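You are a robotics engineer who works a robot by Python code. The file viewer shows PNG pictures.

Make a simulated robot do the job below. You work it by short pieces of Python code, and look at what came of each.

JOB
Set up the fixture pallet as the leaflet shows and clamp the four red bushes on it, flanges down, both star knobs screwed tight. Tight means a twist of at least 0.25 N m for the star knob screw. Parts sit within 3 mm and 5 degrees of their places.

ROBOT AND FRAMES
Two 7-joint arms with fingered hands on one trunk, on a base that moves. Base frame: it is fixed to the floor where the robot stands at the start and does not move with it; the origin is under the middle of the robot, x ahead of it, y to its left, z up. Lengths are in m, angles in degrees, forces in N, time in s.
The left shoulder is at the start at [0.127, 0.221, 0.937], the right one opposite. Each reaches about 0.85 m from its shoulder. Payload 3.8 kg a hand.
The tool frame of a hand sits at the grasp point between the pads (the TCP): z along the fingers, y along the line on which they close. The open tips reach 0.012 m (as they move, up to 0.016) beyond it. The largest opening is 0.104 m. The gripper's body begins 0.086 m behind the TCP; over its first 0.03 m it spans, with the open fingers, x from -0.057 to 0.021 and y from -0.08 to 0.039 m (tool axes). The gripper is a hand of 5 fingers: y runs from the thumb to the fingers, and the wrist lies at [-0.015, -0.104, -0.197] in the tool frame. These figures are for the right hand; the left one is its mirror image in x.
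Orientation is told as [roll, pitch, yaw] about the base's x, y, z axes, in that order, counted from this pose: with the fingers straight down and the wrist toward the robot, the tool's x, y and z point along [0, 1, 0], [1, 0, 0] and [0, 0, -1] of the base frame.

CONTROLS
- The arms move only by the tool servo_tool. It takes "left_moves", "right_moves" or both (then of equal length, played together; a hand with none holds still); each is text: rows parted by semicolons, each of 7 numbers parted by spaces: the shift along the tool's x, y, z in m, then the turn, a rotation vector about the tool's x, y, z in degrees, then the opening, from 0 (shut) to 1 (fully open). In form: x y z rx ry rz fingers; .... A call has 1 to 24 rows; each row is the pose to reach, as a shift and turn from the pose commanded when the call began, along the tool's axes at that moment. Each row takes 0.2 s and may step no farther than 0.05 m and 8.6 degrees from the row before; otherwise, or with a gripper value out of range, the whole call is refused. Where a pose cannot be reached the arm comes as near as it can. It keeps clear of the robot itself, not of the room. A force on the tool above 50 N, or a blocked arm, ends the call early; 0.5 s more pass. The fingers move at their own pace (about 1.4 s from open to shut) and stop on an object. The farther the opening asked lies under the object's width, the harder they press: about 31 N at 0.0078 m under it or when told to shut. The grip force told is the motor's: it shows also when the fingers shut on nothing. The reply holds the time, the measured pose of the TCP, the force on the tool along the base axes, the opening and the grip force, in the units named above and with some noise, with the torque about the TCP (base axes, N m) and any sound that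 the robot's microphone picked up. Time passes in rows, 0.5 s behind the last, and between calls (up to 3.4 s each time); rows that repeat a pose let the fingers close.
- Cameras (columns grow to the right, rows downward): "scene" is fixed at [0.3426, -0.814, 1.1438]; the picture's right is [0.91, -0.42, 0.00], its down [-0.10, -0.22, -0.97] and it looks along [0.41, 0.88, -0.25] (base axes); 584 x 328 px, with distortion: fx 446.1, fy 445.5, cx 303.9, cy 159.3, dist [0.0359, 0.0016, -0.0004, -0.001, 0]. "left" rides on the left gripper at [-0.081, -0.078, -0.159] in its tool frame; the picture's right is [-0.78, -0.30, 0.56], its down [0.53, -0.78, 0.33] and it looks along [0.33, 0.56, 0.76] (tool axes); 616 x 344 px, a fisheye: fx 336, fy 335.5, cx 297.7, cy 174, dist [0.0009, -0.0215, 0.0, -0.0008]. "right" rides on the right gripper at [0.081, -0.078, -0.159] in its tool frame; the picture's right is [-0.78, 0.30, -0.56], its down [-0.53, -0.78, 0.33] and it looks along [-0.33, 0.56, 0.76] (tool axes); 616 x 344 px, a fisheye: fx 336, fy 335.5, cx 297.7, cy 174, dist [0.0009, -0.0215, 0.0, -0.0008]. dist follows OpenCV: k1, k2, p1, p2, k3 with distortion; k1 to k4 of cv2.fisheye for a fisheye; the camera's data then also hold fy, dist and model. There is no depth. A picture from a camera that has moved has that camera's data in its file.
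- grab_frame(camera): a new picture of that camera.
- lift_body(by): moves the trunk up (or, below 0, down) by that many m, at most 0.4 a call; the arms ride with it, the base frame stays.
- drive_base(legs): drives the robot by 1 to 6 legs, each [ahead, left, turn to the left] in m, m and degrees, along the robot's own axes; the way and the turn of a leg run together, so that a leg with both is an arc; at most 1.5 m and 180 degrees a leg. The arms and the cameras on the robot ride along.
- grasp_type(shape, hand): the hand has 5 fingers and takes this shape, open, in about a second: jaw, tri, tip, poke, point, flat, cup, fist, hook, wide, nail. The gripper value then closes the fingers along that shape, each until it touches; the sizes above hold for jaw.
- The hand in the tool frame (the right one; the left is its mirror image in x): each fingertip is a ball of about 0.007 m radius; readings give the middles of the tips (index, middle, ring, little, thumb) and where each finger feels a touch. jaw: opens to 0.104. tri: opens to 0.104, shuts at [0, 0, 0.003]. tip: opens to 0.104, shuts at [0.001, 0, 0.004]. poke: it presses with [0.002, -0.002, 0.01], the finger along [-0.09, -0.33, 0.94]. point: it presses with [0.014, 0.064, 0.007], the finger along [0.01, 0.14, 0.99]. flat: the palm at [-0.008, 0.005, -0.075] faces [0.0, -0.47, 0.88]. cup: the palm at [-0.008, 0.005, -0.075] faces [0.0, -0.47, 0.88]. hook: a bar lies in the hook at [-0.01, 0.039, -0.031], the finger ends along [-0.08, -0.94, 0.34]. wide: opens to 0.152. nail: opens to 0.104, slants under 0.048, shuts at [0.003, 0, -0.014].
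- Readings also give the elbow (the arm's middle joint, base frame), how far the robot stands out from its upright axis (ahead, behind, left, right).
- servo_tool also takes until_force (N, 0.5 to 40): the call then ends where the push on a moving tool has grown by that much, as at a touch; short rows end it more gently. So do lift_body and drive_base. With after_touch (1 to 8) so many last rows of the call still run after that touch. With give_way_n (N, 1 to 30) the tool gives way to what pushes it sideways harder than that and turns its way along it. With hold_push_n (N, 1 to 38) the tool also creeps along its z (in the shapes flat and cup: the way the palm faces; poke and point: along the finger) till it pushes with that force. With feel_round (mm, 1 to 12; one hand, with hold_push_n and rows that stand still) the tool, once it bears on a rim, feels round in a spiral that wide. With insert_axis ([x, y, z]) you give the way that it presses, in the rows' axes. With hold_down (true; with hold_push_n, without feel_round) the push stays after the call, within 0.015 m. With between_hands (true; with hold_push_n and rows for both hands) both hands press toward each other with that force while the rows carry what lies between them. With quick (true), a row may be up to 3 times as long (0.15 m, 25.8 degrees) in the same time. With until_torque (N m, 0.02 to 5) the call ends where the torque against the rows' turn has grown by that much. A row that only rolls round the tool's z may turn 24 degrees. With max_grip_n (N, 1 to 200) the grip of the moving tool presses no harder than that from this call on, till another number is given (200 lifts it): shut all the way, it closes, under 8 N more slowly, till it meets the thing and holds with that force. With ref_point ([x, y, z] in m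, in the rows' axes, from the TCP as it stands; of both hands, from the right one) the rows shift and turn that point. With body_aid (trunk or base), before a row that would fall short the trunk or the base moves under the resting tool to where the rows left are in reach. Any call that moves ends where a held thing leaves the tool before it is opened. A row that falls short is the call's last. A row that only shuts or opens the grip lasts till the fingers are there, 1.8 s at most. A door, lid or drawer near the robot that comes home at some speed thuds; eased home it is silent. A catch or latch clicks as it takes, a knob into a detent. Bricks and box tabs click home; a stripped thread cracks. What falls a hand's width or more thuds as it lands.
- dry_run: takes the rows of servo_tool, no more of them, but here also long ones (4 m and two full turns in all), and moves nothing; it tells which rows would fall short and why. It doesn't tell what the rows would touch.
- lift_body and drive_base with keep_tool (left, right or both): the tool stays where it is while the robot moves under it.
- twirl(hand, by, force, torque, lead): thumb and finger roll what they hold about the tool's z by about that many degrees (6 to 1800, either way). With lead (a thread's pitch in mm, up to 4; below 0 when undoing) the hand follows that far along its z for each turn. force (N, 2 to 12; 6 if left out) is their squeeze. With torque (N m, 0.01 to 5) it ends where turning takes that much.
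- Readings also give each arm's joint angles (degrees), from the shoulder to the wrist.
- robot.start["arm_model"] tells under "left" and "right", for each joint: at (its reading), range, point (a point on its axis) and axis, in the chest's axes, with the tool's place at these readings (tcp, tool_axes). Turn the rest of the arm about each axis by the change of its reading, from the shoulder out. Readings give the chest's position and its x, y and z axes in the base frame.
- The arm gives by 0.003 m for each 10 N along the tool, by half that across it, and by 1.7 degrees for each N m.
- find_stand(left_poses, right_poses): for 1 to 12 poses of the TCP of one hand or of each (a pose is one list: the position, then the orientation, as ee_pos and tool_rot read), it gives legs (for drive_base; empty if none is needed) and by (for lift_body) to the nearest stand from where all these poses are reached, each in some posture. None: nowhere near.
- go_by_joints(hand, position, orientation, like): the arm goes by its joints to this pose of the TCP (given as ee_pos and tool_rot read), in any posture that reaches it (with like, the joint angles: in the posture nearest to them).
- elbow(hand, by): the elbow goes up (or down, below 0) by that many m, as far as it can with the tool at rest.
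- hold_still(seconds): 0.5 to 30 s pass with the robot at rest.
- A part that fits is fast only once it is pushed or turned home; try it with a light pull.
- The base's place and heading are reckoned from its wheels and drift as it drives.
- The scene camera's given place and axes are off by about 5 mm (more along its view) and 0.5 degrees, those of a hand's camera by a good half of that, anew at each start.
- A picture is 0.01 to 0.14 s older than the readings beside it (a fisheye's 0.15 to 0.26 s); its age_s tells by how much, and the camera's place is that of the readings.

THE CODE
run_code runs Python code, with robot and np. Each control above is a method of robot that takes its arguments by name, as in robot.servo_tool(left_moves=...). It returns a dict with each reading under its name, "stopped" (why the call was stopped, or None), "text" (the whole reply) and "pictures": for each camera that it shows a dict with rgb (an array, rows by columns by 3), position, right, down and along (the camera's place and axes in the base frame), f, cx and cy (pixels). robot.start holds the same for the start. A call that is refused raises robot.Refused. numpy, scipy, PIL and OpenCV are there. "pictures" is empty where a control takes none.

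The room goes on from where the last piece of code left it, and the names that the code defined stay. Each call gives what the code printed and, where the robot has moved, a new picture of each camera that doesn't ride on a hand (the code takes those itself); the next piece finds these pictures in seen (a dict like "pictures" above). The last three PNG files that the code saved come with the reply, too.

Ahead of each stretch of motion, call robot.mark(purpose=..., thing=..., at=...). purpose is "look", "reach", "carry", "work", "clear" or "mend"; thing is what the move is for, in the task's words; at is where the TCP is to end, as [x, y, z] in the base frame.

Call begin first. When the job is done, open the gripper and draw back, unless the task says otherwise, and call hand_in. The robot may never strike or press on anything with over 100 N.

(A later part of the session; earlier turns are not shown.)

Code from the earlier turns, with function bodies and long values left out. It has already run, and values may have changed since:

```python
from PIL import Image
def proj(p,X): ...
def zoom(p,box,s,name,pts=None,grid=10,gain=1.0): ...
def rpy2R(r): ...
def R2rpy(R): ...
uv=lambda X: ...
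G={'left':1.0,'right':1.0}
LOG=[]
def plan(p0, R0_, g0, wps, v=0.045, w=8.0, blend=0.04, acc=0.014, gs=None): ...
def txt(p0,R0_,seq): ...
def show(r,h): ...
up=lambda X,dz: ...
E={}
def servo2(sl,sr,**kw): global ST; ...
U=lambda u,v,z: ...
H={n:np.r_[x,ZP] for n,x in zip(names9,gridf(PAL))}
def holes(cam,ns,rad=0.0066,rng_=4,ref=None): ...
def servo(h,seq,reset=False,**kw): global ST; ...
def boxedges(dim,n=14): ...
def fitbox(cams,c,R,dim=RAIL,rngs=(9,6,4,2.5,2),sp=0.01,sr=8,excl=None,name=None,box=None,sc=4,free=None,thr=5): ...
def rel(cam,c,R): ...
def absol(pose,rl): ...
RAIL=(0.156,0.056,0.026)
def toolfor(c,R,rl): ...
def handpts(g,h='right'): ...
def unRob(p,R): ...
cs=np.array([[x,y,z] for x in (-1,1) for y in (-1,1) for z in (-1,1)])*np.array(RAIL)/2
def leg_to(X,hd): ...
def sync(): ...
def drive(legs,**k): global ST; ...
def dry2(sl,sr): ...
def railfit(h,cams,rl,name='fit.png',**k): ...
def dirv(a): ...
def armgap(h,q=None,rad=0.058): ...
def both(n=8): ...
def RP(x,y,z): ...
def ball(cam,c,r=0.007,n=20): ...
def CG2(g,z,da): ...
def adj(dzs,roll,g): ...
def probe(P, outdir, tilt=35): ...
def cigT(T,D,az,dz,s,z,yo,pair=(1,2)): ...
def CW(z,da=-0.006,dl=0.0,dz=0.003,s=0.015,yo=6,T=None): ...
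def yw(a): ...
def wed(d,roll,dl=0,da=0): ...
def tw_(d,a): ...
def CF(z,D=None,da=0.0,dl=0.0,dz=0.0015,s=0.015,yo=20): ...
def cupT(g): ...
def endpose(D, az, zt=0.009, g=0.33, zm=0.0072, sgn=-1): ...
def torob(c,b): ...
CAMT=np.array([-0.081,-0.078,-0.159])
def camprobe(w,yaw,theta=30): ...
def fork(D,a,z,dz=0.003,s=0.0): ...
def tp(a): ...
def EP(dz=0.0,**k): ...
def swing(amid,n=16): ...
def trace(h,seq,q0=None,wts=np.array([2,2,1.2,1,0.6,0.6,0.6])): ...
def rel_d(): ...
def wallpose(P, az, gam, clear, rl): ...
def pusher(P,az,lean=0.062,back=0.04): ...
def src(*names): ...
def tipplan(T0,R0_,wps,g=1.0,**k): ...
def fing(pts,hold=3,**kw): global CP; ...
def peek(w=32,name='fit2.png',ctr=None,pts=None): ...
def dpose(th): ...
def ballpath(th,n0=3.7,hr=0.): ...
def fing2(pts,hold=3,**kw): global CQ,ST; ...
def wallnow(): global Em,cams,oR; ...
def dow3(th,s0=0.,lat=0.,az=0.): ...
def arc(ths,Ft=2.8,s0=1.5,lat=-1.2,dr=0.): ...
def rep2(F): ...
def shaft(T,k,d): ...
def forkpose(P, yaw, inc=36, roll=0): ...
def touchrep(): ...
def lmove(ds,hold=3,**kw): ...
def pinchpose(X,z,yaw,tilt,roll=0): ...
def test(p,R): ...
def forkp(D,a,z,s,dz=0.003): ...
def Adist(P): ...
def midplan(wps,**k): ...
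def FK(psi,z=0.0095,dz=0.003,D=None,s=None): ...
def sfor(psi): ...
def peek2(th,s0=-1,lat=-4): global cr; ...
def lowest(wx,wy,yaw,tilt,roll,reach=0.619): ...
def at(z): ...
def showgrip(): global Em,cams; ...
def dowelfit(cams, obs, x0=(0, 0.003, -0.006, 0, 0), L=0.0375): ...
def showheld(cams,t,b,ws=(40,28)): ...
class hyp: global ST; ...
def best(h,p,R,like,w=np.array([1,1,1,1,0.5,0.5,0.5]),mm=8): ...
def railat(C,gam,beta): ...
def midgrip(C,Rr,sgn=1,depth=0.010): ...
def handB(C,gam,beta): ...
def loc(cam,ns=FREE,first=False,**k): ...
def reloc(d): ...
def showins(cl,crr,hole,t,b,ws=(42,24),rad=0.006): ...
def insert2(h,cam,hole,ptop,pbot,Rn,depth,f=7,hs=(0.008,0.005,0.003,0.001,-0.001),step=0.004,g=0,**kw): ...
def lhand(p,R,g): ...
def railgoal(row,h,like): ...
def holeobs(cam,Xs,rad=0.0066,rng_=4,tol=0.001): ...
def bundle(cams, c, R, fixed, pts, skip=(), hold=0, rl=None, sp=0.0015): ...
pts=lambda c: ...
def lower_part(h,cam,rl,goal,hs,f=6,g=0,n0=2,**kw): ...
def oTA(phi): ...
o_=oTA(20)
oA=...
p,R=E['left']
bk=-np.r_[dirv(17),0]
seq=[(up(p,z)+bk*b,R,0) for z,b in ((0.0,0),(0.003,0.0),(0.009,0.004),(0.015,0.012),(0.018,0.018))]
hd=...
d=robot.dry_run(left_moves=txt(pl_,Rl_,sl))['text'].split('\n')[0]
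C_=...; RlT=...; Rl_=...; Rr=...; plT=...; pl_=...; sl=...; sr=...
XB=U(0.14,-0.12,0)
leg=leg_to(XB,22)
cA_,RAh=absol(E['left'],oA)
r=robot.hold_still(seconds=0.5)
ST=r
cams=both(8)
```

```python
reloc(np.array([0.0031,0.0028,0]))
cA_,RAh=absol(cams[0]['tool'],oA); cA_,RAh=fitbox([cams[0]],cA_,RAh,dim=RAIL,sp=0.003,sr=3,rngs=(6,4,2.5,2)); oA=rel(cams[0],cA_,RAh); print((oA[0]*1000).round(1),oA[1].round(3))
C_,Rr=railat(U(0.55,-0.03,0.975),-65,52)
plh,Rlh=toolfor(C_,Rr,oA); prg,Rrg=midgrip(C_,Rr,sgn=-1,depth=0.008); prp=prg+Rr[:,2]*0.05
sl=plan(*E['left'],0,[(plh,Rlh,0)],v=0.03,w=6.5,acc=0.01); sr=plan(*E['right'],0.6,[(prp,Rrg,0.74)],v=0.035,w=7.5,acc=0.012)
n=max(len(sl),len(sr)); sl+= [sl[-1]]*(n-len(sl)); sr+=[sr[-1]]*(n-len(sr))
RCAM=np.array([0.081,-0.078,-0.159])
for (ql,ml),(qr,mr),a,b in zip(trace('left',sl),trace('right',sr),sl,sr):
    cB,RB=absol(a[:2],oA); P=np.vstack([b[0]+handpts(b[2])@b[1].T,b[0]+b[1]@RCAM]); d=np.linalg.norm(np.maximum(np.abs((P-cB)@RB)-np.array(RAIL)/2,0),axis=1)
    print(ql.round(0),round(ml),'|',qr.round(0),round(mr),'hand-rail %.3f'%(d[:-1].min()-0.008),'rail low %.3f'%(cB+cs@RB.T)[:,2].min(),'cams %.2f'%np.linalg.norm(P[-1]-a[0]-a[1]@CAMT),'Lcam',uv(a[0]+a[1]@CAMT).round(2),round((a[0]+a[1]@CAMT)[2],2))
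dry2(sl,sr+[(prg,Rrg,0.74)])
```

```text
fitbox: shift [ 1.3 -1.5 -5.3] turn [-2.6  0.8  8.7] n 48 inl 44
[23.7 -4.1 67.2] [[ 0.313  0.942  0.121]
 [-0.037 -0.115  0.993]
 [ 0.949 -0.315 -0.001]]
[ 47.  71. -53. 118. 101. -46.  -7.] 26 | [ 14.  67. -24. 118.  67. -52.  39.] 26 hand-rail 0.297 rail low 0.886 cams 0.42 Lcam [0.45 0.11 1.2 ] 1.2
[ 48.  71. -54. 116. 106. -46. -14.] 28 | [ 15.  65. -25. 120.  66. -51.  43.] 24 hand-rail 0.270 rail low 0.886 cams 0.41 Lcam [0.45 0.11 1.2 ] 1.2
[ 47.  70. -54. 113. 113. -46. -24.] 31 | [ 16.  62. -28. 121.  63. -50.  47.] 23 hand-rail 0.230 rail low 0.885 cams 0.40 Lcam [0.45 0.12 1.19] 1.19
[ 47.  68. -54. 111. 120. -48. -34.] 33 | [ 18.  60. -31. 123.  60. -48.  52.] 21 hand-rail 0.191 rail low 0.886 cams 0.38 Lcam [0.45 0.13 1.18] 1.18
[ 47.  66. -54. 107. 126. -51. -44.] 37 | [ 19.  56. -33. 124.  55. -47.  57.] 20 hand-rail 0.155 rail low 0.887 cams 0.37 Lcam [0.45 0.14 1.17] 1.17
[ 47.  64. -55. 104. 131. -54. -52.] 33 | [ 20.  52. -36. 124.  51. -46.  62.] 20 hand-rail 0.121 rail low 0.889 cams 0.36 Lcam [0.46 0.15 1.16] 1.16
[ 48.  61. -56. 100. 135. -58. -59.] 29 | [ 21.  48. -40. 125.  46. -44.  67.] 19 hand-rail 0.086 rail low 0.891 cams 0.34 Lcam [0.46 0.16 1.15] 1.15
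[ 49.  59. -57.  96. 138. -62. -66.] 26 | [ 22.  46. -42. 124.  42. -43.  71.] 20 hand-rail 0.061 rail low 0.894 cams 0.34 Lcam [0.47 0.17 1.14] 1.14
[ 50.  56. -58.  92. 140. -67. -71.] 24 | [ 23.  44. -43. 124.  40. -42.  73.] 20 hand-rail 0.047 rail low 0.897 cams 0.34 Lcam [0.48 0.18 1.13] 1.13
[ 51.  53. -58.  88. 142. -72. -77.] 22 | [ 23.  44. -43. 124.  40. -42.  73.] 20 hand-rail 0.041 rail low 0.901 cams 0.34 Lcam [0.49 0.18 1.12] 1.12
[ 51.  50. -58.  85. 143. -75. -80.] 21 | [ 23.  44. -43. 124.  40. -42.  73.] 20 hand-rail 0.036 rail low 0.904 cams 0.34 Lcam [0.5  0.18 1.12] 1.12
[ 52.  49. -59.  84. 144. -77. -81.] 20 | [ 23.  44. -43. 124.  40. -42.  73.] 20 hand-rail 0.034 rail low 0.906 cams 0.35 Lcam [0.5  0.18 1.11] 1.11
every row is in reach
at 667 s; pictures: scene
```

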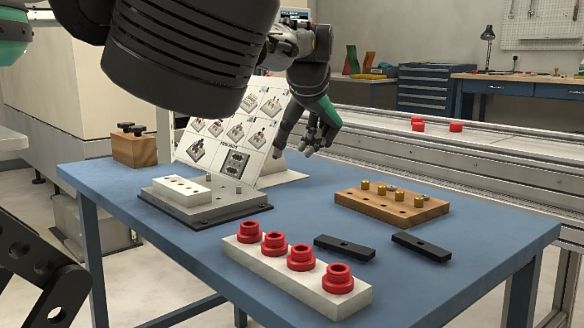

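```python
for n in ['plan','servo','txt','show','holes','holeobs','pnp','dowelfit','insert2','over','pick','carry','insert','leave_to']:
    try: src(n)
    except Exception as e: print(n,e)
print('E',E)
print([ (s[0].round(3),round(s[2],2)) for s in sl]); print([ (s[0].round(3),round(s[2],2)) for s in sr])
dry2(sl,sr)
```

```text
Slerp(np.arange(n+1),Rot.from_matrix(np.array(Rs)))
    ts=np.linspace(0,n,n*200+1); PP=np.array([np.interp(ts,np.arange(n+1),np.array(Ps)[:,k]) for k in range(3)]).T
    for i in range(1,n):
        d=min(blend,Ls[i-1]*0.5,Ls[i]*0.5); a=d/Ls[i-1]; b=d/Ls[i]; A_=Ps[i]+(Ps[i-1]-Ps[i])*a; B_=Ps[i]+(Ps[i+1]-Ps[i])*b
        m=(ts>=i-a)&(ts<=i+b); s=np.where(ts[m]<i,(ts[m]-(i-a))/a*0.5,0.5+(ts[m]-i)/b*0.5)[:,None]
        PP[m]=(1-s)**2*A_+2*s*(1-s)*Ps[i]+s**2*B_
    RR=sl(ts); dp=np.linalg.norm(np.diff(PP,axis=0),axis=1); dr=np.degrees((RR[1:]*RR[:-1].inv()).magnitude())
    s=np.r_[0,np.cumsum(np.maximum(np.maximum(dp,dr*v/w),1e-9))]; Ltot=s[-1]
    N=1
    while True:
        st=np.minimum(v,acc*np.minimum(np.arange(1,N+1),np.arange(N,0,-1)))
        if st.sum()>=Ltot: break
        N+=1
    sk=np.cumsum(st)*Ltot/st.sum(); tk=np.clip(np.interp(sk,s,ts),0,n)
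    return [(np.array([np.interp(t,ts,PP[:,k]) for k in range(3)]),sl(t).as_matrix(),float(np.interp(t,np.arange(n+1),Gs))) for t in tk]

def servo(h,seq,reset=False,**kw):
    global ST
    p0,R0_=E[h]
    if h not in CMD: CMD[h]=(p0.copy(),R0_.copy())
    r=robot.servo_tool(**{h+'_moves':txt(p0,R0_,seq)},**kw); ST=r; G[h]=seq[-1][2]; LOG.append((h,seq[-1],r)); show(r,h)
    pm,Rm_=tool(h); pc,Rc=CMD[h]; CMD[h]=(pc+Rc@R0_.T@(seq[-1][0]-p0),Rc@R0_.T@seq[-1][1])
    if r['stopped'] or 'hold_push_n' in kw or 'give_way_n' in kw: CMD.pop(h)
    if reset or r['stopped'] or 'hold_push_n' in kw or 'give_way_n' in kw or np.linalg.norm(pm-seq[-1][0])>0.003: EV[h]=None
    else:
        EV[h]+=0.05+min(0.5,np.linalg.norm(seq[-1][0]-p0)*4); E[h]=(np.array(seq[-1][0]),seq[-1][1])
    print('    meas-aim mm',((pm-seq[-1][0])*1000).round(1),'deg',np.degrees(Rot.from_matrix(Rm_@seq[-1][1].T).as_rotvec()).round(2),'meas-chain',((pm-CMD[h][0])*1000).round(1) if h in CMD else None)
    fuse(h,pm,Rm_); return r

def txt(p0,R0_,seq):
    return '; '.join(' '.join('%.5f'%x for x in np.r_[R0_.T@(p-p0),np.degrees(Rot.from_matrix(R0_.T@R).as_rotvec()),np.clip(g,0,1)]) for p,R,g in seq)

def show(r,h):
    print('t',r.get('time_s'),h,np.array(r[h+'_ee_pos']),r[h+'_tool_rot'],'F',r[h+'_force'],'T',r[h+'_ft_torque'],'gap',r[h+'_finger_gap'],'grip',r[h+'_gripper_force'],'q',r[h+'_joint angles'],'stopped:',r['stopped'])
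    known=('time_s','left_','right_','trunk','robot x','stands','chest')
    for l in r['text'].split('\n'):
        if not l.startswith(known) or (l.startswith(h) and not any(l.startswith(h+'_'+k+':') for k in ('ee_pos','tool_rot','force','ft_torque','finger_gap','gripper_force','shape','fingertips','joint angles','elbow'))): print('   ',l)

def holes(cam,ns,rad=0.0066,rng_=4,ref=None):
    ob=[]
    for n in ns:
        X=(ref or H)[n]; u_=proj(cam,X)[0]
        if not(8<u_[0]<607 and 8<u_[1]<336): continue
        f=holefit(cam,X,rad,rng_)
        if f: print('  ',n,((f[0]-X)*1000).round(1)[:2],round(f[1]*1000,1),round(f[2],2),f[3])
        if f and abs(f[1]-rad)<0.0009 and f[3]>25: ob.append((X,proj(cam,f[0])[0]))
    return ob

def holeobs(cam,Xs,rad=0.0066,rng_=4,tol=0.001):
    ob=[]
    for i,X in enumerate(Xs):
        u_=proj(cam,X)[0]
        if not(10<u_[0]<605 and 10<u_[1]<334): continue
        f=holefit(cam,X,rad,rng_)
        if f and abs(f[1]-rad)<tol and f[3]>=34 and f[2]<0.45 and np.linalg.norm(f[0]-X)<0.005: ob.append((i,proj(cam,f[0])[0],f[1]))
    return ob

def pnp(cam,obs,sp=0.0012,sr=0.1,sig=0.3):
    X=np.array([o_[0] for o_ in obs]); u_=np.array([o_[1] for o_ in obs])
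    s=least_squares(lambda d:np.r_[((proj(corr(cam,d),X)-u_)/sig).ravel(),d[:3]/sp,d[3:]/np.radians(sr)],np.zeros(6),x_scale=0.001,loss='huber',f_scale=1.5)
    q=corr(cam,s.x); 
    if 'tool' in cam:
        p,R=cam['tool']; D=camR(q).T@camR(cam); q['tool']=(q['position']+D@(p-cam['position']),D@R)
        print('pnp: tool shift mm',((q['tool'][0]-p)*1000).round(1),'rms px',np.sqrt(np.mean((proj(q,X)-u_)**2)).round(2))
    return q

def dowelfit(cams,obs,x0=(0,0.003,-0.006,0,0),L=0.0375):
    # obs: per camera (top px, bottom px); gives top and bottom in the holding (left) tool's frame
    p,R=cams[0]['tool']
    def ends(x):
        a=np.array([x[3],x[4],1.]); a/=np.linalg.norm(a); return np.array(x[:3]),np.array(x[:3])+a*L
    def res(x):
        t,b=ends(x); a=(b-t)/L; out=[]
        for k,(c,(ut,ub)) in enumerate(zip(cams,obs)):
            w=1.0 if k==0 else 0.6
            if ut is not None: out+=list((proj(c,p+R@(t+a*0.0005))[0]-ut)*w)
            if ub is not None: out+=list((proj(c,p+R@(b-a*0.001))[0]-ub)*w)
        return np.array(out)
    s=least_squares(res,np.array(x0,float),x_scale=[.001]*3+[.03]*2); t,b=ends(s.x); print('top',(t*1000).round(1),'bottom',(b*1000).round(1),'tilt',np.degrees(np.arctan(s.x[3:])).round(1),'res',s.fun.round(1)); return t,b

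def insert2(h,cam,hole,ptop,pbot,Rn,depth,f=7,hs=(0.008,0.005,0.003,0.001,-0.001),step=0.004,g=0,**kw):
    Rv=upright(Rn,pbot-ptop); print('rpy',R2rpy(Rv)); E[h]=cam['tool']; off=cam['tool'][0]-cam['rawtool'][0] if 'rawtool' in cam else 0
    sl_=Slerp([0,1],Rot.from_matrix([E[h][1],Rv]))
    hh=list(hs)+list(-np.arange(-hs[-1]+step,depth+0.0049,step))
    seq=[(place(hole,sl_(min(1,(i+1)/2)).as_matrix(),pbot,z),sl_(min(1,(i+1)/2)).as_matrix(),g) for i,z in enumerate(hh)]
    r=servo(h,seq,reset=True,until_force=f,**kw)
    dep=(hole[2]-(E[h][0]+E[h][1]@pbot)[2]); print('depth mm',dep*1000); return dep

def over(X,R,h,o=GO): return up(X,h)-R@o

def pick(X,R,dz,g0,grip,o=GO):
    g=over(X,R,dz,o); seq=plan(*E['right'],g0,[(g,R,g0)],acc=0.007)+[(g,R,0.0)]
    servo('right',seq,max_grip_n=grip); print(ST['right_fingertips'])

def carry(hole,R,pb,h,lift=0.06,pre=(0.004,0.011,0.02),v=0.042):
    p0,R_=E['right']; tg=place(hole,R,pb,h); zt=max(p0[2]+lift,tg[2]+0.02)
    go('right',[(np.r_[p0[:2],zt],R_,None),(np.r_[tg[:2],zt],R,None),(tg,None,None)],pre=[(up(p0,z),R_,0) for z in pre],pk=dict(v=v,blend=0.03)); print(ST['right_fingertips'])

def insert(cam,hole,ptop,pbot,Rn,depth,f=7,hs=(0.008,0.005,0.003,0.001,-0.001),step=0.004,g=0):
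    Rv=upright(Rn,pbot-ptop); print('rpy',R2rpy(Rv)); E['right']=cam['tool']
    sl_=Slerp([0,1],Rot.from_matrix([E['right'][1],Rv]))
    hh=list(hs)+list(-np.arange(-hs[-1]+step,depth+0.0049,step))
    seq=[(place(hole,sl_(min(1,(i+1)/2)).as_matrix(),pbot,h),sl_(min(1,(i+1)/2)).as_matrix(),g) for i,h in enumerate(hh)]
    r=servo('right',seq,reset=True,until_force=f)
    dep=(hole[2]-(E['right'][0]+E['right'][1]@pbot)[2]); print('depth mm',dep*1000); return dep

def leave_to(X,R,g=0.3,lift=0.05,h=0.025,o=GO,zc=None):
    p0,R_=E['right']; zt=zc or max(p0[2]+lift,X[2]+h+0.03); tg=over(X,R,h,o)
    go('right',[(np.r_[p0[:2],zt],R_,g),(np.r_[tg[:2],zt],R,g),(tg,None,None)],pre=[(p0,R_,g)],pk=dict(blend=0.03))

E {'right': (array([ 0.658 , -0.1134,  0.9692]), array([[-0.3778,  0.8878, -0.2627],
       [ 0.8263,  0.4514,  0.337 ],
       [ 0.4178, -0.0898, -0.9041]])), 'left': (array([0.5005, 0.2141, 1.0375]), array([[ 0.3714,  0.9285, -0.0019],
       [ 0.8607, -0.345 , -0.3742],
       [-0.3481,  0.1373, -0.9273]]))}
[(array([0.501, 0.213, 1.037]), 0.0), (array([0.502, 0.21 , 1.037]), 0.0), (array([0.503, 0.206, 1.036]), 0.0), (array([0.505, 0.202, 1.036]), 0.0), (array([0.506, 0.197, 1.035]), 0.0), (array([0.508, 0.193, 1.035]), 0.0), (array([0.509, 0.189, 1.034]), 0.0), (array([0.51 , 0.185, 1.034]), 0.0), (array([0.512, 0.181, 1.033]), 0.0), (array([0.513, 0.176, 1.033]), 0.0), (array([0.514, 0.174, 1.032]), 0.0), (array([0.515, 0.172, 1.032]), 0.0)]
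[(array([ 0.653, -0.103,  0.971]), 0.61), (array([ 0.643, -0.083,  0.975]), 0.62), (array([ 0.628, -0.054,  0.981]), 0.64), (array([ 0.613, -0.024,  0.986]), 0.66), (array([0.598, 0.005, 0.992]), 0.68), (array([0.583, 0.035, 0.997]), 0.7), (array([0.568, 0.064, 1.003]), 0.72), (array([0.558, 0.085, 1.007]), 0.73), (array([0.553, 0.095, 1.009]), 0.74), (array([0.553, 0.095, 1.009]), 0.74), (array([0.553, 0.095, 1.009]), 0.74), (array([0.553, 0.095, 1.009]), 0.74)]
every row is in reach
at 667 s; pictures: scene
```

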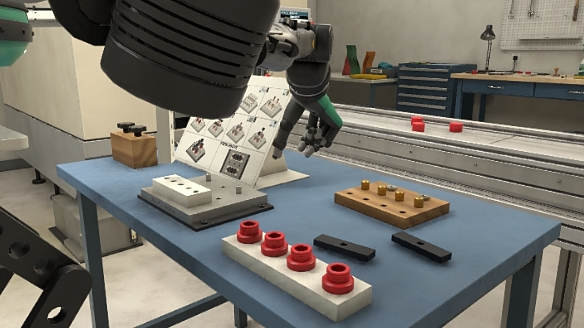

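```python
cams=both(6)
Image.fromarray(np.hstack([c['rgb'] for c in cams]).astype(np.uint8)).resize((1848,516)).save('b.png')
o_=railfit('left',cams,oA)
print(oA, o_)
```

```text
fitbox: shift [-11.9  -2.8   5. ] turn [-2.8  6.5 -3.2] n 73 inl 57
Traceback (most recent call last):
  File "code338", line 3, in <module>
    o_=railfit('left',cams,oA)
  File "code117", line 5, in railfit
    c,R=absol(own['tool'],rl); c,R=fitbox(list(cams),c,R,dim=RAIL,name=name,**k); o=rel(own,c,R)
                                   ~~~~~~^^^^^^^^^^^^^^^^^^^^^^^^^^^^^^^^^^^^^^^
  File "code65", line 41, in fitbox
    pp=proj(cam,c+p@R.T); lo=np.maximum(pp.min(0)-15,0).astype(int); hi=np.minimum(pp.max(0)+15,cam['rgb'].shape[1::-1]).astype(int)
                                        ~~~~~~^^^
ValueError: zero-size array to reduction operation minimum which has no identity
at 667 s; pictures: b.png, fit.png
```

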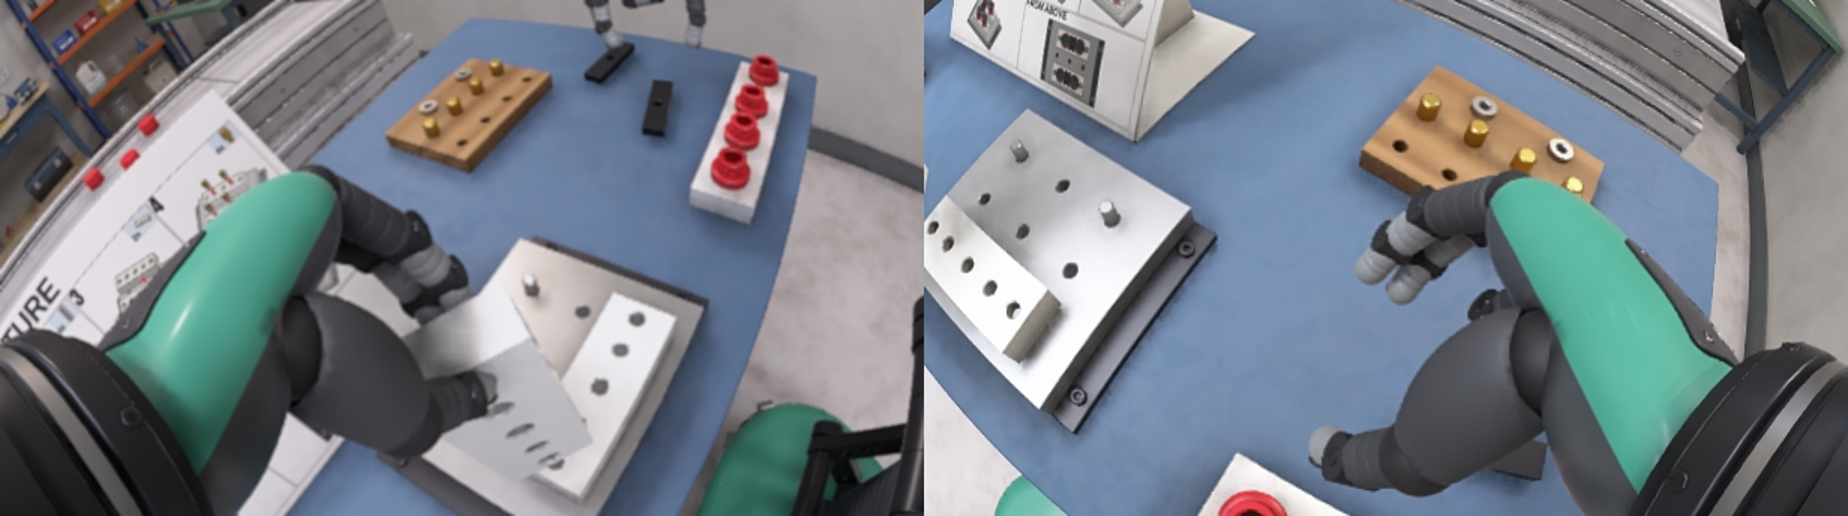

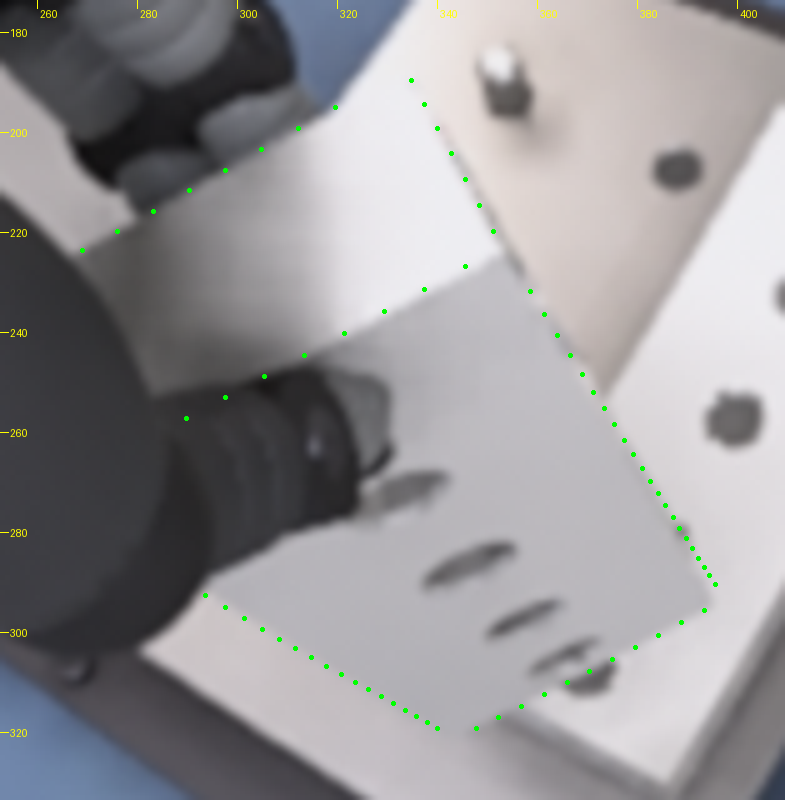

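```python
cl=cams[0]
c0,R0=absol(cl['tool'],oA)
c1,R1=fitbox([cl],c0,R0,dim=RAIL,name='fit1.png')
ED=boxedges(RAIL,22)
zoom(cl,(240,160,420,340),5,'fit0.png',pts=proj(cl,c0+ED[:,:3]@R0.T),grid=20)
print(oA, rel(cl,c1,R1), ST['left_fingertips'], ST['left_finger_gap'])
```

```text
fitbox: shift [-11.9  -2.8   5. ] turn [-2.8  6.5 -3.2] n 73 inl 57
(array([ 0.0237, -0.0041,  0.0672]), array([[ 0.3128,  0.9421,  0.1213],
       [-0.0371, -0.1155,  0.9926],
       [ 0.9491, -0.315 , -0.0012]])) (array([ 0.0151, -0.0134,  0.0636]), array([[ 0.2255,  0.9684,  0.1068],
       [-0.1304, -0.0786,  0.9883],
       [ 0.9655, -0.2368,  0.1086]])) [[-0.0078, 0.0143, 0.0023], [0.0055, 0.0098, 0.0029], [0.0256, -0.0038, -0.0647], [0.037, -0.0057, -0.0713], [-0.0006, -0.0173, 0.0022]] 0.0143
at 667 s; pictures: fit1.png, fit0.png
```

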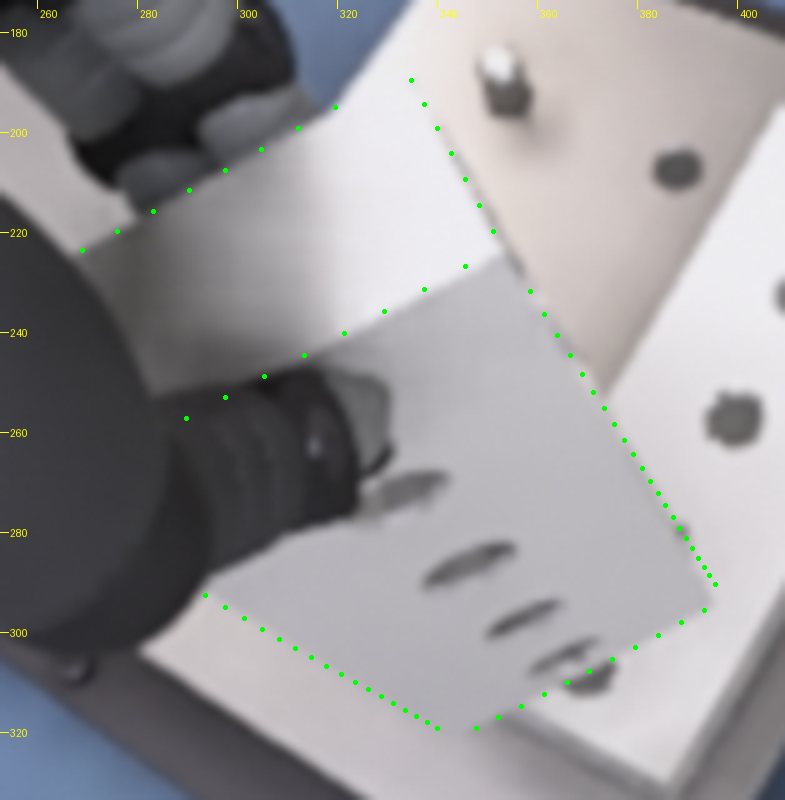

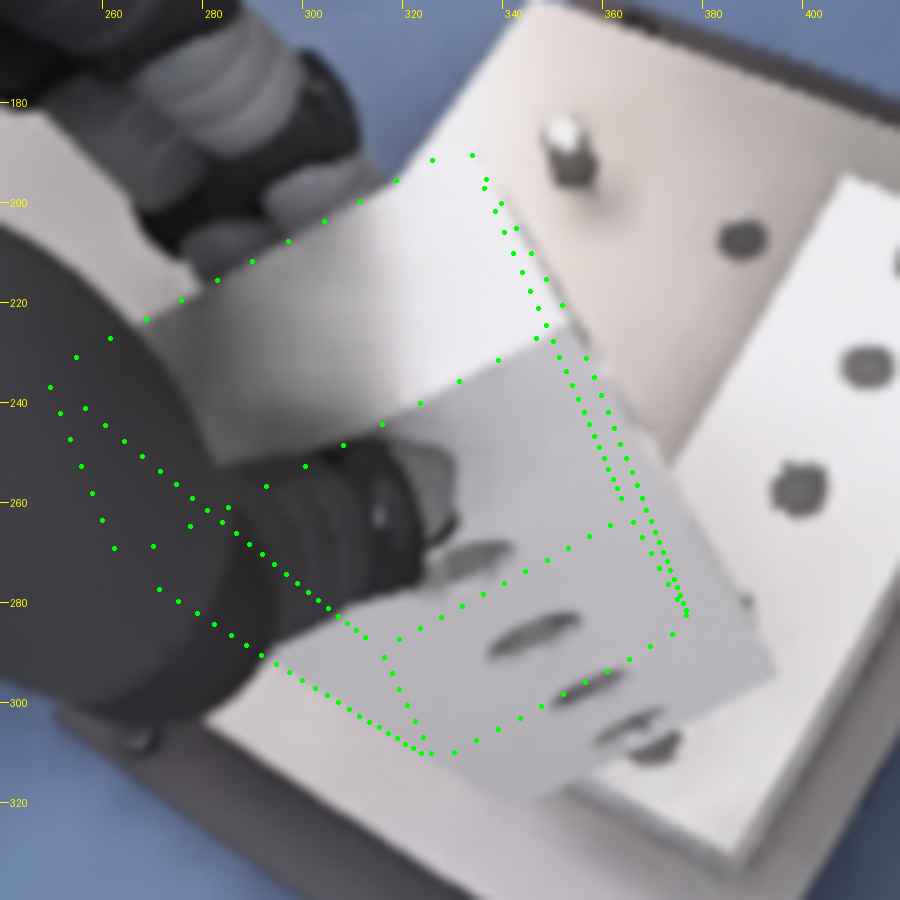

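```python
oA_old=oA; oA=rel(cl,c1,R1)
pl_,Rl_=toolfor(C_,Rr,oA); print(pl_,R2rpy(Rl_), 'old',sl[-1][0],R2rpy(sl[-1][1]))
print('right pre',sr[-1][0],R2rpy(sr[-1][1]))
pg_,Rg_=midgrip(C_,Rr,-1,0.008); print(pg_,R2rpy(Rg_))
sl=plan(*E['left'],0,[(pl_,Rl_,0)],v=0.02,w=5)
print(len(sl),len(sr))
dry2(sl,sr)
print(absol(E['left'],oA))
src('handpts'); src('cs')
```

```text
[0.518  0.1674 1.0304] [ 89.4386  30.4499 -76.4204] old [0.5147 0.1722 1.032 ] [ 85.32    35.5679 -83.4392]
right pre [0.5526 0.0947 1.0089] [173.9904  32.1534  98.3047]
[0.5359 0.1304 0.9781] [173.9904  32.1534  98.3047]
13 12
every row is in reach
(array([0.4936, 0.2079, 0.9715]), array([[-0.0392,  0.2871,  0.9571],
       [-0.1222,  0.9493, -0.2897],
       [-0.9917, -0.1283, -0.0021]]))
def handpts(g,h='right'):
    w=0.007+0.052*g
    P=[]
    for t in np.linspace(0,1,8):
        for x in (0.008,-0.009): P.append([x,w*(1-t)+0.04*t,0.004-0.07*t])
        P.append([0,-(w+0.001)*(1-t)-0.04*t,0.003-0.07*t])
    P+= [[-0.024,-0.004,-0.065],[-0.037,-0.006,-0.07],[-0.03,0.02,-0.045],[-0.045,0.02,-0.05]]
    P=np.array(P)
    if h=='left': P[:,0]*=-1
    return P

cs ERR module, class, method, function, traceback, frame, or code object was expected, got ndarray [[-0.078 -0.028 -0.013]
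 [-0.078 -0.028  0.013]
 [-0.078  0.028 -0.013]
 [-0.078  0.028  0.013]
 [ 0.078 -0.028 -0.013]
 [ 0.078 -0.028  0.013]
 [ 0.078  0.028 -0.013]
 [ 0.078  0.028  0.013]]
at 667 s; pictures: scene
```

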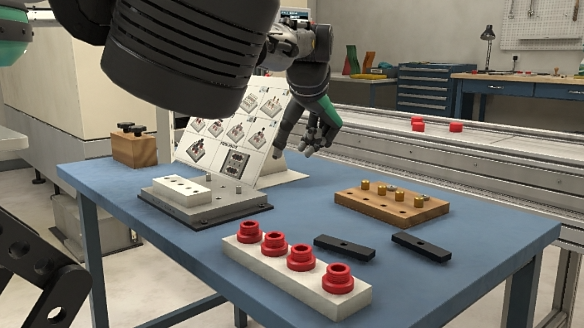

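```python
robot.mark(purpose="reach",thing="white rail",at=[float(x) for x in sr[-1][0]])
r=servo2(sl,sr)
cams=both(8)
Image.fromarray(np.hstack([c['rgb'] for c in cams]).astype(np.uint8)).resize((1848,516)).save('b.png')
o_=railfit('left',cams,oA)
print(oA,o_,ST['left_fingertips'])
```

```text
t 670.0 left [0.5189 0.1675 1.0298] [-9.6, -45.5, -71.2] F [-0.4, 0.4, -2.3] T [0.08, 0.04, 0.02] gap 0.014 grip 27.5 q [37.4, 45.2, -41.3, 86.2, 137.3, -76.4, -80.8] stopped: None
    left_touch: [[-0.0092, 0.0098, 0.0032], [0.0116, 0.0077, 0.0035], -, -, [-0.0013, -0.0181, 0.0014]]
    left joints allow a turn about the tool's z of: [110.0, -70.0]
    right joints allow a turn about the tool's z of: [120.0, -20.0]
t 670.0 right [0.554  0.0922 1.0082] [52.2, 0.1, 25.0] F [-0.9, -0.9, 0.2] T [0.0, 0.01, -0.02] gap 0.0748 grip 0.2 q [14.3, 36.7, -33.5, 124.1, 41.7, -47.9, 62.8] stopped: None
    left joints allow a turn about the tool's z of: [110.0, -70.0]
    right joints allow a turn about the tool's z of: [120.0, -20.0]
fitbox: shift [-3.   1.8 -1.8] turn [0.4 3.3 2.2] n 146 inl 98
left in hand [ 12.8 -16.5  63.3] (np.float64(12.1), np.float64(-9.16)) normal [0.173 0.977 0.124] | robot: bottom [414.2   9.2 910. ] axis [ 0.011 -0.594 -0.804] yaw 97.3
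(array([ 0.0151, -0.0134,  0.0636]), array([[ 0.2255,  0.9684,  0.1068],
       [-0.1304, -0.0786,  0.9883],
       [ 0.9655, -0.2368,  0.1086]])) (array([ 0.0128, -0.0165,  0.0633]), array([[ 0.2069,  0.963 ,  0.1727],
       [-0.1592, -0.141 ,  0.9771],
       [ 0.9653, -0.2297,  0.1241]])) [[-0.0081, 0.0137, 0.0039], [0.0111, 0.0127, 0.0049], [0.0256, -0.0038, -0.0647], [0.037, -0.0057, -0.0713], [-0.0015, -0.018, 0.0027]]
at 670 s; pictures: scene, b.png, fit.png
```

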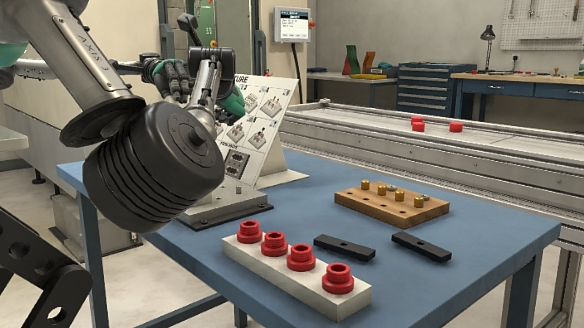

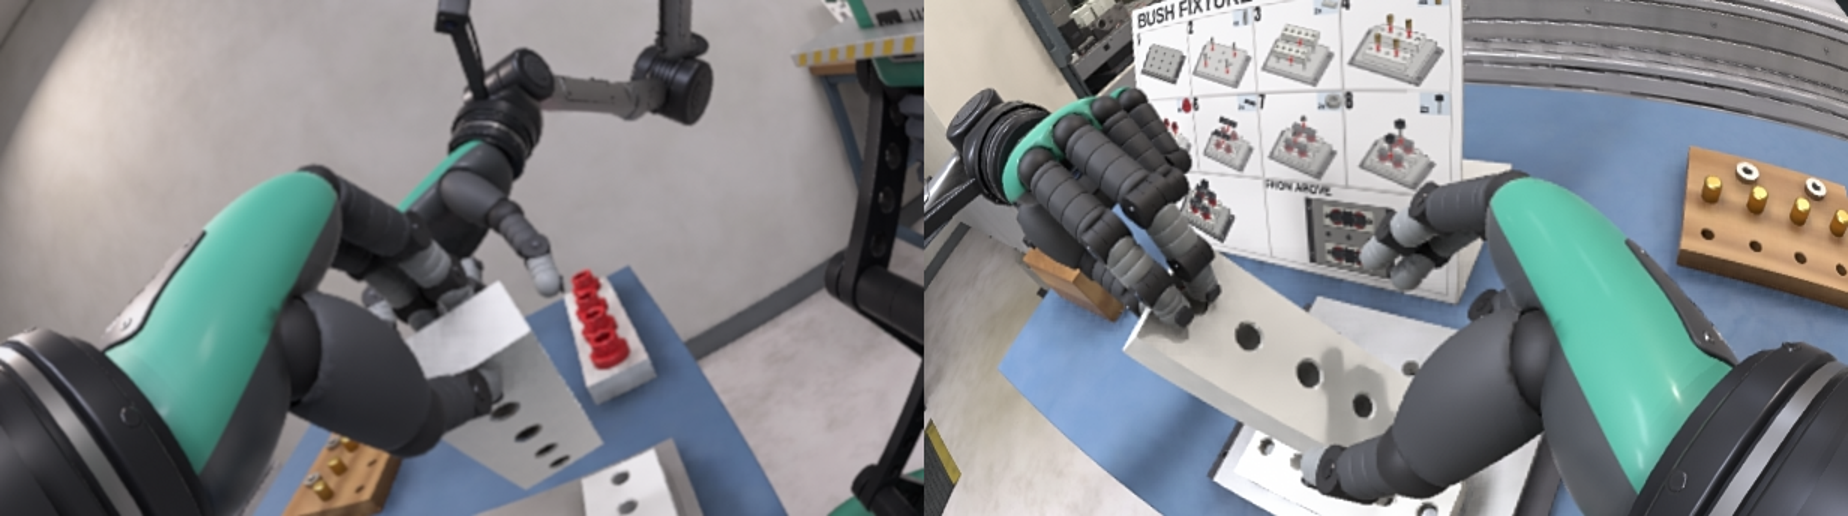

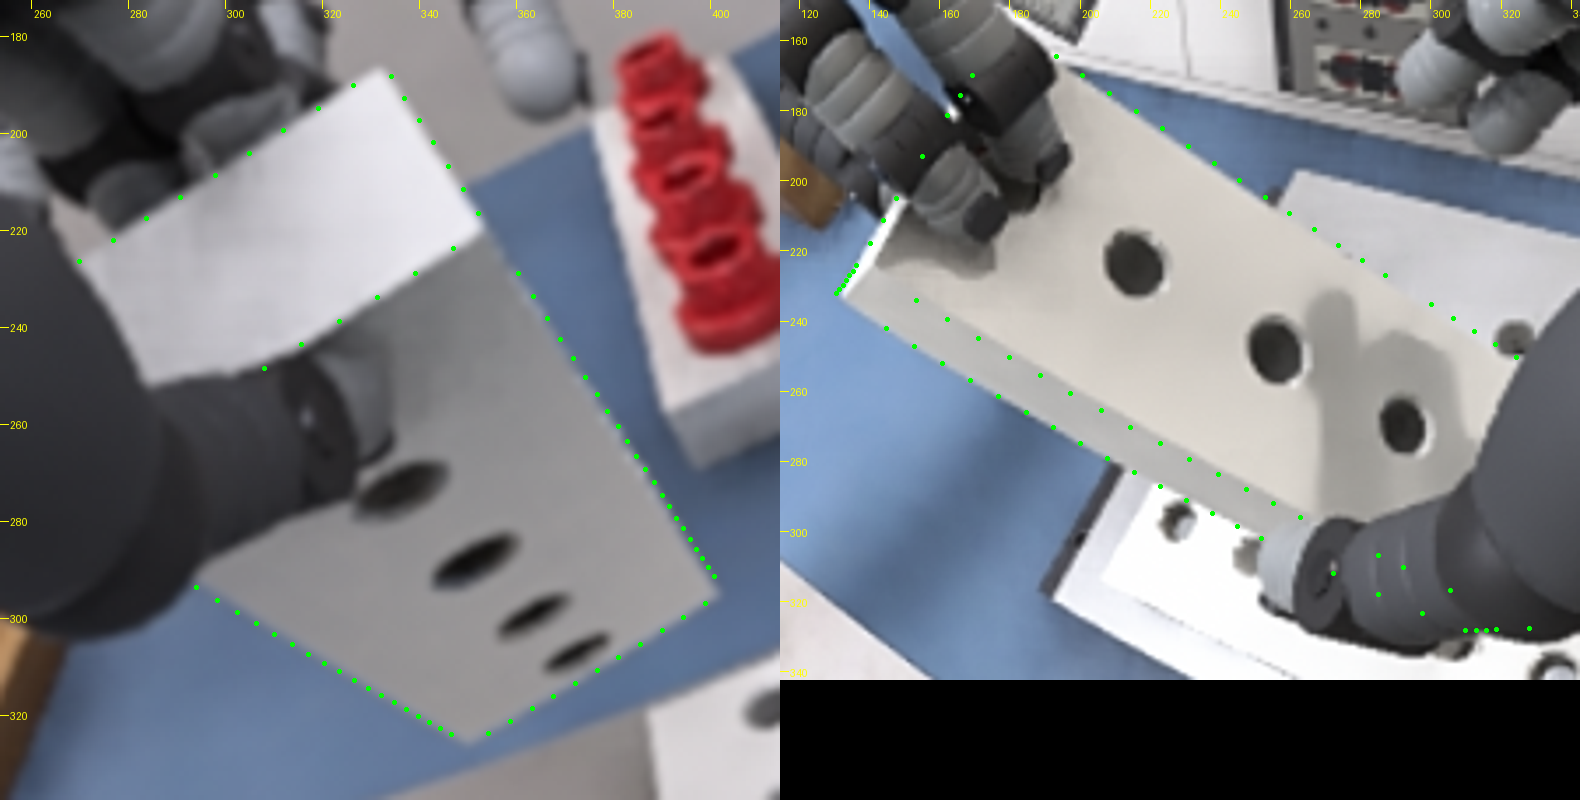

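```python
oA=o_; c,R=absol(cams[0]['tool'],oA)
pg,Rg=midgrip(c,R,-1,0.008); print(pg,R2rpy(Rg))
mid=pg-Rg[:,2]*0.025
seq=plan(*E['right'],G['right'],[(mid,Rg,0.74),(pg,Rg,0.74)],v=0.02,acc=0.008)+[(pg,Rg,0.0)]
print(len(seq)); print(robot.dry_run(right_moves=txt(*E['right'],seq))['text'].split('\n')[0])
robot.mark(purpose="reach",thing="white rail",at=[float(x) for x in pg])
r=servo('right',seq,max_grip_n=26); show(r,'left'); print(ST['right_fingertips'])
cams=both(6)
Image.fromarray(np.hstack([c_['rgb'] for c_ in cams]).astype(np.uint8)).resize((1848,516)).save('b.png')
```

```text
[0.5344 0.1307 0.9757] [177.9063  31.3771 102.5081]
6
every row is in reach
t 673.0 right [0.5342 0.1305 0.9751] [53.5, 3.0, 27.0] F [0.8, 0.9, 0.0] T [-0.01, 0.04, 0.0] gap 0.0474 grip 26.5 q [15.6, 30.2, -38.9, 117.3, 39.6, -46.6, 61.4] stopped: None
    right_touch: [[0.0096, 0.0291, 0.0047], [-0.0085, 0.0283, 0.0042], -, -, [0.0003, -0.0267, 0.0034]]
    right joints allow a turn about the tool's z of: [130.0, -20.0]
    meas-aim mm [-0.2 -0.2 -0.6] deg [ -35.35 -111.82   -9.64] meas-chain [-0.2 -0.2 -0.6]
t 673.0 left [0.5184 0.1674 1.0299] [-9.7, -45.4, -71.1] F [-1.5, -1.6, -2.3] T [0.05, 0.07, -0.01] gap 0.0134 grip 28.1 q [37.4, 45.3, -41.3, 86.3, 137.2, -76.4, -80.6] stopped: None
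    left_touch: [[-0.0086, 0.0108, 0.0027], [0.0098, 0.0082, 0.0044], -, -, [-0.0004, -0.0172, 0.0023]]
    right joints allow a turn about the tool's z of: [130.0, -20.0]
[[0.01, 0.0335, 0.0043], [-0.0094, 0.033, 0.0035], [-0.0253, -0.0073, -0.0604], [-0.0352, -0.0077, -0.0656], [-0.0001, -0.0312, 0.0032]]
at 673 s; pictures: scene, b.png
```

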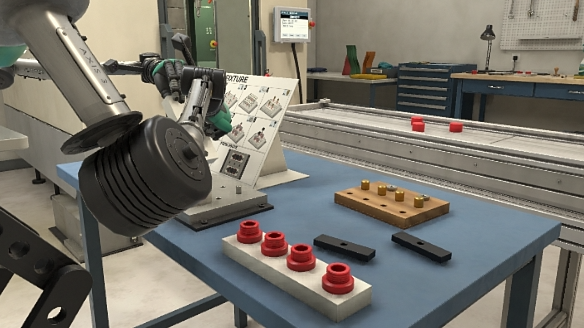

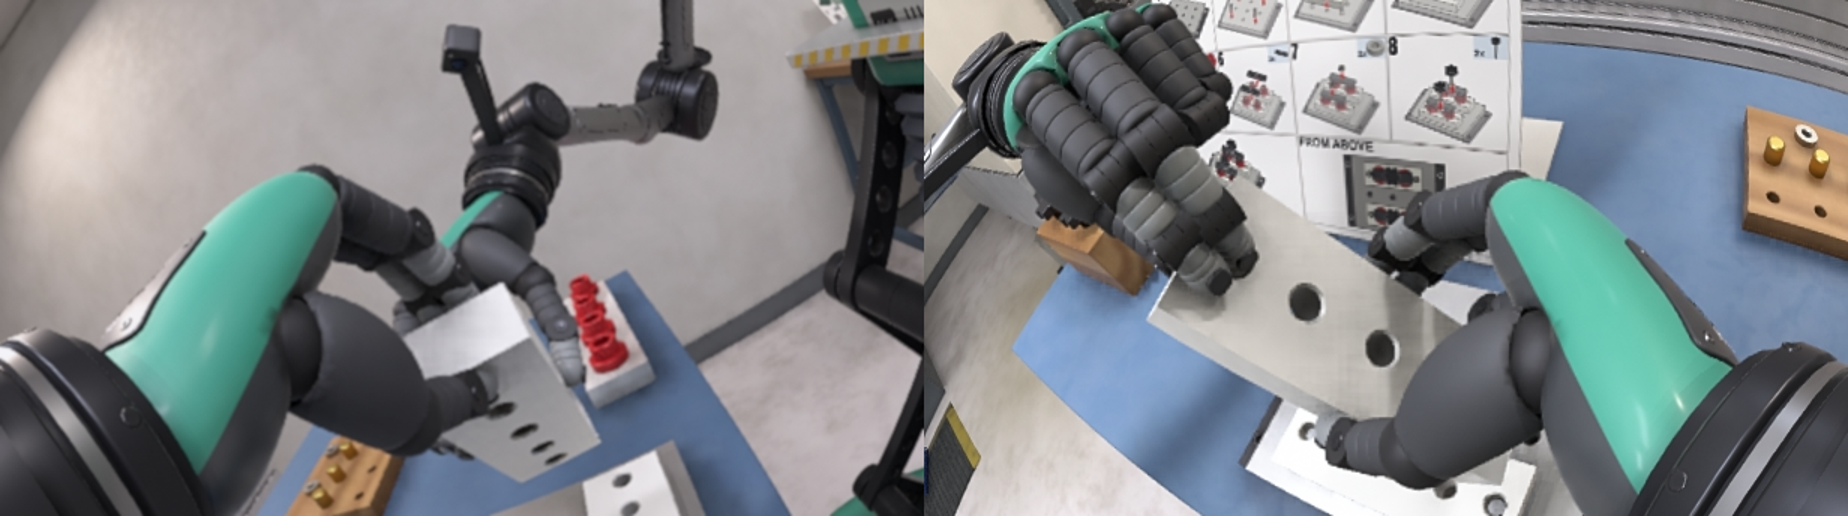

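```python
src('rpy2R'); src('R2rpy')
R0=np.array([[0,1,0],[1,0,0],[0,0,-1.]])
print(R2rpy(E['right'][1]),ST['right_tool_rot'],R2rpy(E['left'][1]),ST['left_tool_rot'])
import types,dis
used=set()
def gl(co):
    s={i.argval for i in dis.get_instructions(co) if i.opname=='LOAD_GLOBAL'}
    for k in co.co_consts:
        if isinstance(k,types.CodeType): s|=gl(k)
    return s
for k,v in list(globals().items()):
    if isinstance(v,types.FunctionType) and v.__globals__ is globals():
        for n_ in gl(v.__code__):
            if n_ in globals() and not callable(globals()[n_]) and not isinstance(globals()[n_],types.ModuleType): used.add((n_,k))
d_={}
for n_,k in used: d_.setdefault(n_,[]).append(k)
for n_ in sorted(d_): print(n_,d_[n_][:8])
```

```text
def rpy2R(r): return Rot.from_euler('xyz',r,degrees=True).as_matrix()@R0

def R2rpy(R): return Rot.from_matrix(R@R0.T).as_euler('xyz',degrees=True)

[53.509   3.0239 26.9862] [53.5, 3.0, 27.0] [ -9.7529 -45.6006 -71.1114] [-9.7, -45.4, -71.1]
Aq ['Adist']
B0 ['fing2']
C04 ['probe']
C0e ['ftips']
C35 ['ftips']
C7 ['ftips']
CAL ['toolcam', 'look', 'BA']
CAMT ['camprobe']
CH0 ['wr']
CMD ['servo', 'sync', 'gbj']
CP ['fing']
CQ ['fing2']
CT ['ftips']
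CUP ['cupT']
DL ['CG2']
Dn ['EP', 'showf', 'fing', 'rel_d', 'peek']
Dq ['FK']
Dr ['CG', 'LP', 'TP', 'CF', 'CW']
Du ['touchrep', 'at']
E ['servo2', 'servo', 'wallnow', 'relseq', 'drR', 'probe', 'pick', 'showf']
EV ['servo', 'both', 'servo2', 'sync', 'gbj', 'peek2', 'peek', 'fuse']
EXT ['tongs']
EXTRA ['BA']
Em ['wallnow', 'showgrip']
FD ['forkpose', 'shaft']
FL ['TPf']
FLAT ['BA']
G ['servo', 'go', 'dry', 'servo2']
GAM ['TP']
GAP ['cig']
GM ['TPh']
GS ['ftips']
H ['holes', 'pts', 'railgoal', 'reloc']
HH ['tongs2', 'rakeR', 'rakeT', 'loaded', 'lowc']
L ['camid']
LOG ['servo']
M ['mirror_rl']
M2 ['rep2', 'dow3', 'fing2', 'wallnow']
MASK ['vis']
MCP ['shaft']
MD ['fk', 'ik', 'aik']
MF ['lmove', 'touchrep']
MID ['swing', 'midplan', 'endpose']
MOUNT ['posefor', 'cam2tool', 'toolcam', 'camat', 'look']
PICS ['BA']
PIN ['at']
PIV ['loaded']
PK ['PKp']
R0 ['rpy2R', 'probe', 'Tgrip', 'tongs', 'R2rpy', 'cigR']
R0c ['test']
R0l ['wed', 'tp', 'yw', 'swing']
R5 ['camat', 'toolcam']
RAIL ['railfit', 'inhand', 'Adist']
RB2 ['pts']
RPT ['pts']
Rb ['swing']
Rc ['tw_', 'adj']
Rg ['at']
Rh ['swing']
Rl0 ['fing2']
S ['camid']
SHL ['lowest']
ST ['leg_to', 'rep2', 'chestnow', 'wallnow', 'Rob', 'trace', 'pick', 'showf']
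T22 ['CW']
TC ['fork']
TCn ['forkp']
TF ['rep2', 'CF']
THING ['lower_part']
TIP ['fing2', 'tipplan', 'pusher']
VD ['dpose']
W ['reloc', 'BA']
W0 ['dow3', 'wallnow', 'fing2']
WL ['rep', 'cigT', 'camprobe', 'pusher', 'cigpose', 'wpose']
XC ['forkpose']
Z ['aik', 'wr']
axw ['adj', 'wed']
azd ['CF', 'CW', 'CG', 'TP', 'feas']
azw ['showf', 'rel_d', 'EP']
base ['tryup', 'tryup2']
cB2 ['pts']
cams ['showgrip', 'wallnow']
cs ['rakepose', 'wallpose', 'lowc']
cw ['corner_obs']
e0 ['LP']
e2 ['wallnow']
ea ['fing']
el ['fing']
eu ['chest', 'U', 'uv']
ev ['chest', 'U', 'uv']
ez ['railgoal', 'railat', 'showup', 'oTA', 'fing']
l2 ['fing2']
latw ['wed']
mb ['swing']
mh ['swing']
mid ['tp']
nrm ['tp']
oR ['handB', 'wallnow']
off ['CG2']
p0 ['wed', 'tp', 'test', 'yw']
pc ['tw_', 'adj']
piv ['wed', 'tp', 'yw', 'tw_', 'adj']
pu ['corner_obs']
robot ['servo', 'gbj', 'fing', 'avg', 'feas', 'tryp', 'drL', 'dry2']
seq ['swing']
at 673 s; pictures: none, as the robot has not moved
```

```python
cams=both(8)
c,R=absol(cams[0]['tool'],oA); c,R=fitbox(list(cams),c,R,name='fit.png')
rlA=rel(cams[1],c,R); print(rlA)
print({k:np.round(uv(H[k]),4) for k in H})
gc,gR=railgoal(2,0.031,R[:,0]); ph,Rh_=toolfor(gc,gR,rlA); print(ph,uv(ph),R2rpy(Rh_))
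# how was B's left retreat done
for h_,s_,r_ in LOG[-14:]: print(h_,r_['time_s'],np.round(uv(s_[0]),3),s_[0][2].round(3),R2rpy(s_[1]).round(0),s_[2],r_[h_+'_tool_rot'])
print(ST['left_joint angles'],ST['right_joint angles'])
```

```text
fitbox: shift [ 3.6 -3.9  0.3] turn [ 0.4 -0.6 -1.9] n 139 inl 86
(array([-0.0019, -0.0002, -0.0001]), array([[-0.9999, -0.0101, -0.0049],
       [-0.0099,  0.9995, -0.0296],
       [ 0.0052, -0.0296, -0.9995]]))
{'h00': array([ 0.5265, -0.0823,  0.8261]), 'h01': array([ 0.5271, -0.0183,  0.8261]), 'h02': array([0.5277, 0.0457, 0.8261]), 'h10': array([ 0.5785, -0.0828,  0.8261]), 'h11': array([ 0.5791, -0.0188,  0.8261]), 'h12': array([0.5797, 0.0452, 0.8261]), 'h20': array([ 0.6305, -0.0833,  0.8261]), 'h21': array([ 0.6311, -0.0193,  0.8261]), 'h22': array([0.6317, 0.0447, 0.8261])}
[0.6081 0.1701 0.87  ] [ 0.6312 -0.0174  0.87  ] [-0.2801  1.6982 17.2394]
left 575.8 [0.282 0.398 0.075] 0.075 [-3. 23. 54.] 0.33 [-3.3, 22.7, 54.2]
left 581.7 [0.368 0.216 0.033] 0.033 [-3. 23. 54.] 0.33 [-3.1, 22.9, 53.8]
left 584.6 [0.368 0.216 0.033] 0.033 [-3. 23. 54.] 0.0 [-3.1, 22.9, 53.8]
left 587.0 [0.433 0.22  0.16 ] 0.16 [-3. 23. 54.] 0.0 [-3.1, 22.9, 53.8]
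left 605.0 [ 0.623 -0.085  0.873] 0.873 [-2.  3. 20.] 0.0 [-1.6, 3.6, 20.0]
left 607.5 [ 0.622 -0.085  0.84 ] 0.84 [-2.  2. 20.] 0 [-2.1, 1.9, 20.1]
left 616.6 [ 0.6   -0.051  0.961] 0.961 [-54.  -3.  66.] 0.0 [-54.1, -3.5, 66.2]
left 627.0 [ 0.523 -0.021  0.843] 0.843 [-1. -1. 16.] 0 [-1.0, -1.6, 15.9]
left 631.5 [0.533 0.104 0.92 ] 0.92 [ 0.  0. 23.] 0.6 [0.0, 0.3, 23.0]
left 646.1 [0.609 0.309 0.186] 0.186 [-20.   0.  15.] 0.55 [-19.8, 0.2, 15.6]
left 649.6 [0.608 0.3   0.145] 0.145 [-20.   0.  12.] 0.0 [-20.1, -0.1, 12.4]
left 651.1 [0.591 0.299 0.163] 0.163 [-20.  -0.  12.] 0 [-19.9, 0.1, 12.4]
left 655.6 [0.243 0.136 0.396] 0.396 [-20.  -6.   9.] 0.0 [-19.9, -6.4, 9.6]
right 673.0 [ 0.549 -0.033  0.976] 0.976 [54.  3. 27.] 0.0 [53.5, 3.0, 27.0]
[37.4, 45.3, -41.3, 86.3, 137.2, -76.4, -80.6] [15.6, 30.2, -38.9, 117.3, 39.6, -46.6, 61.4]
at 673 s; pictures: fit.png
```

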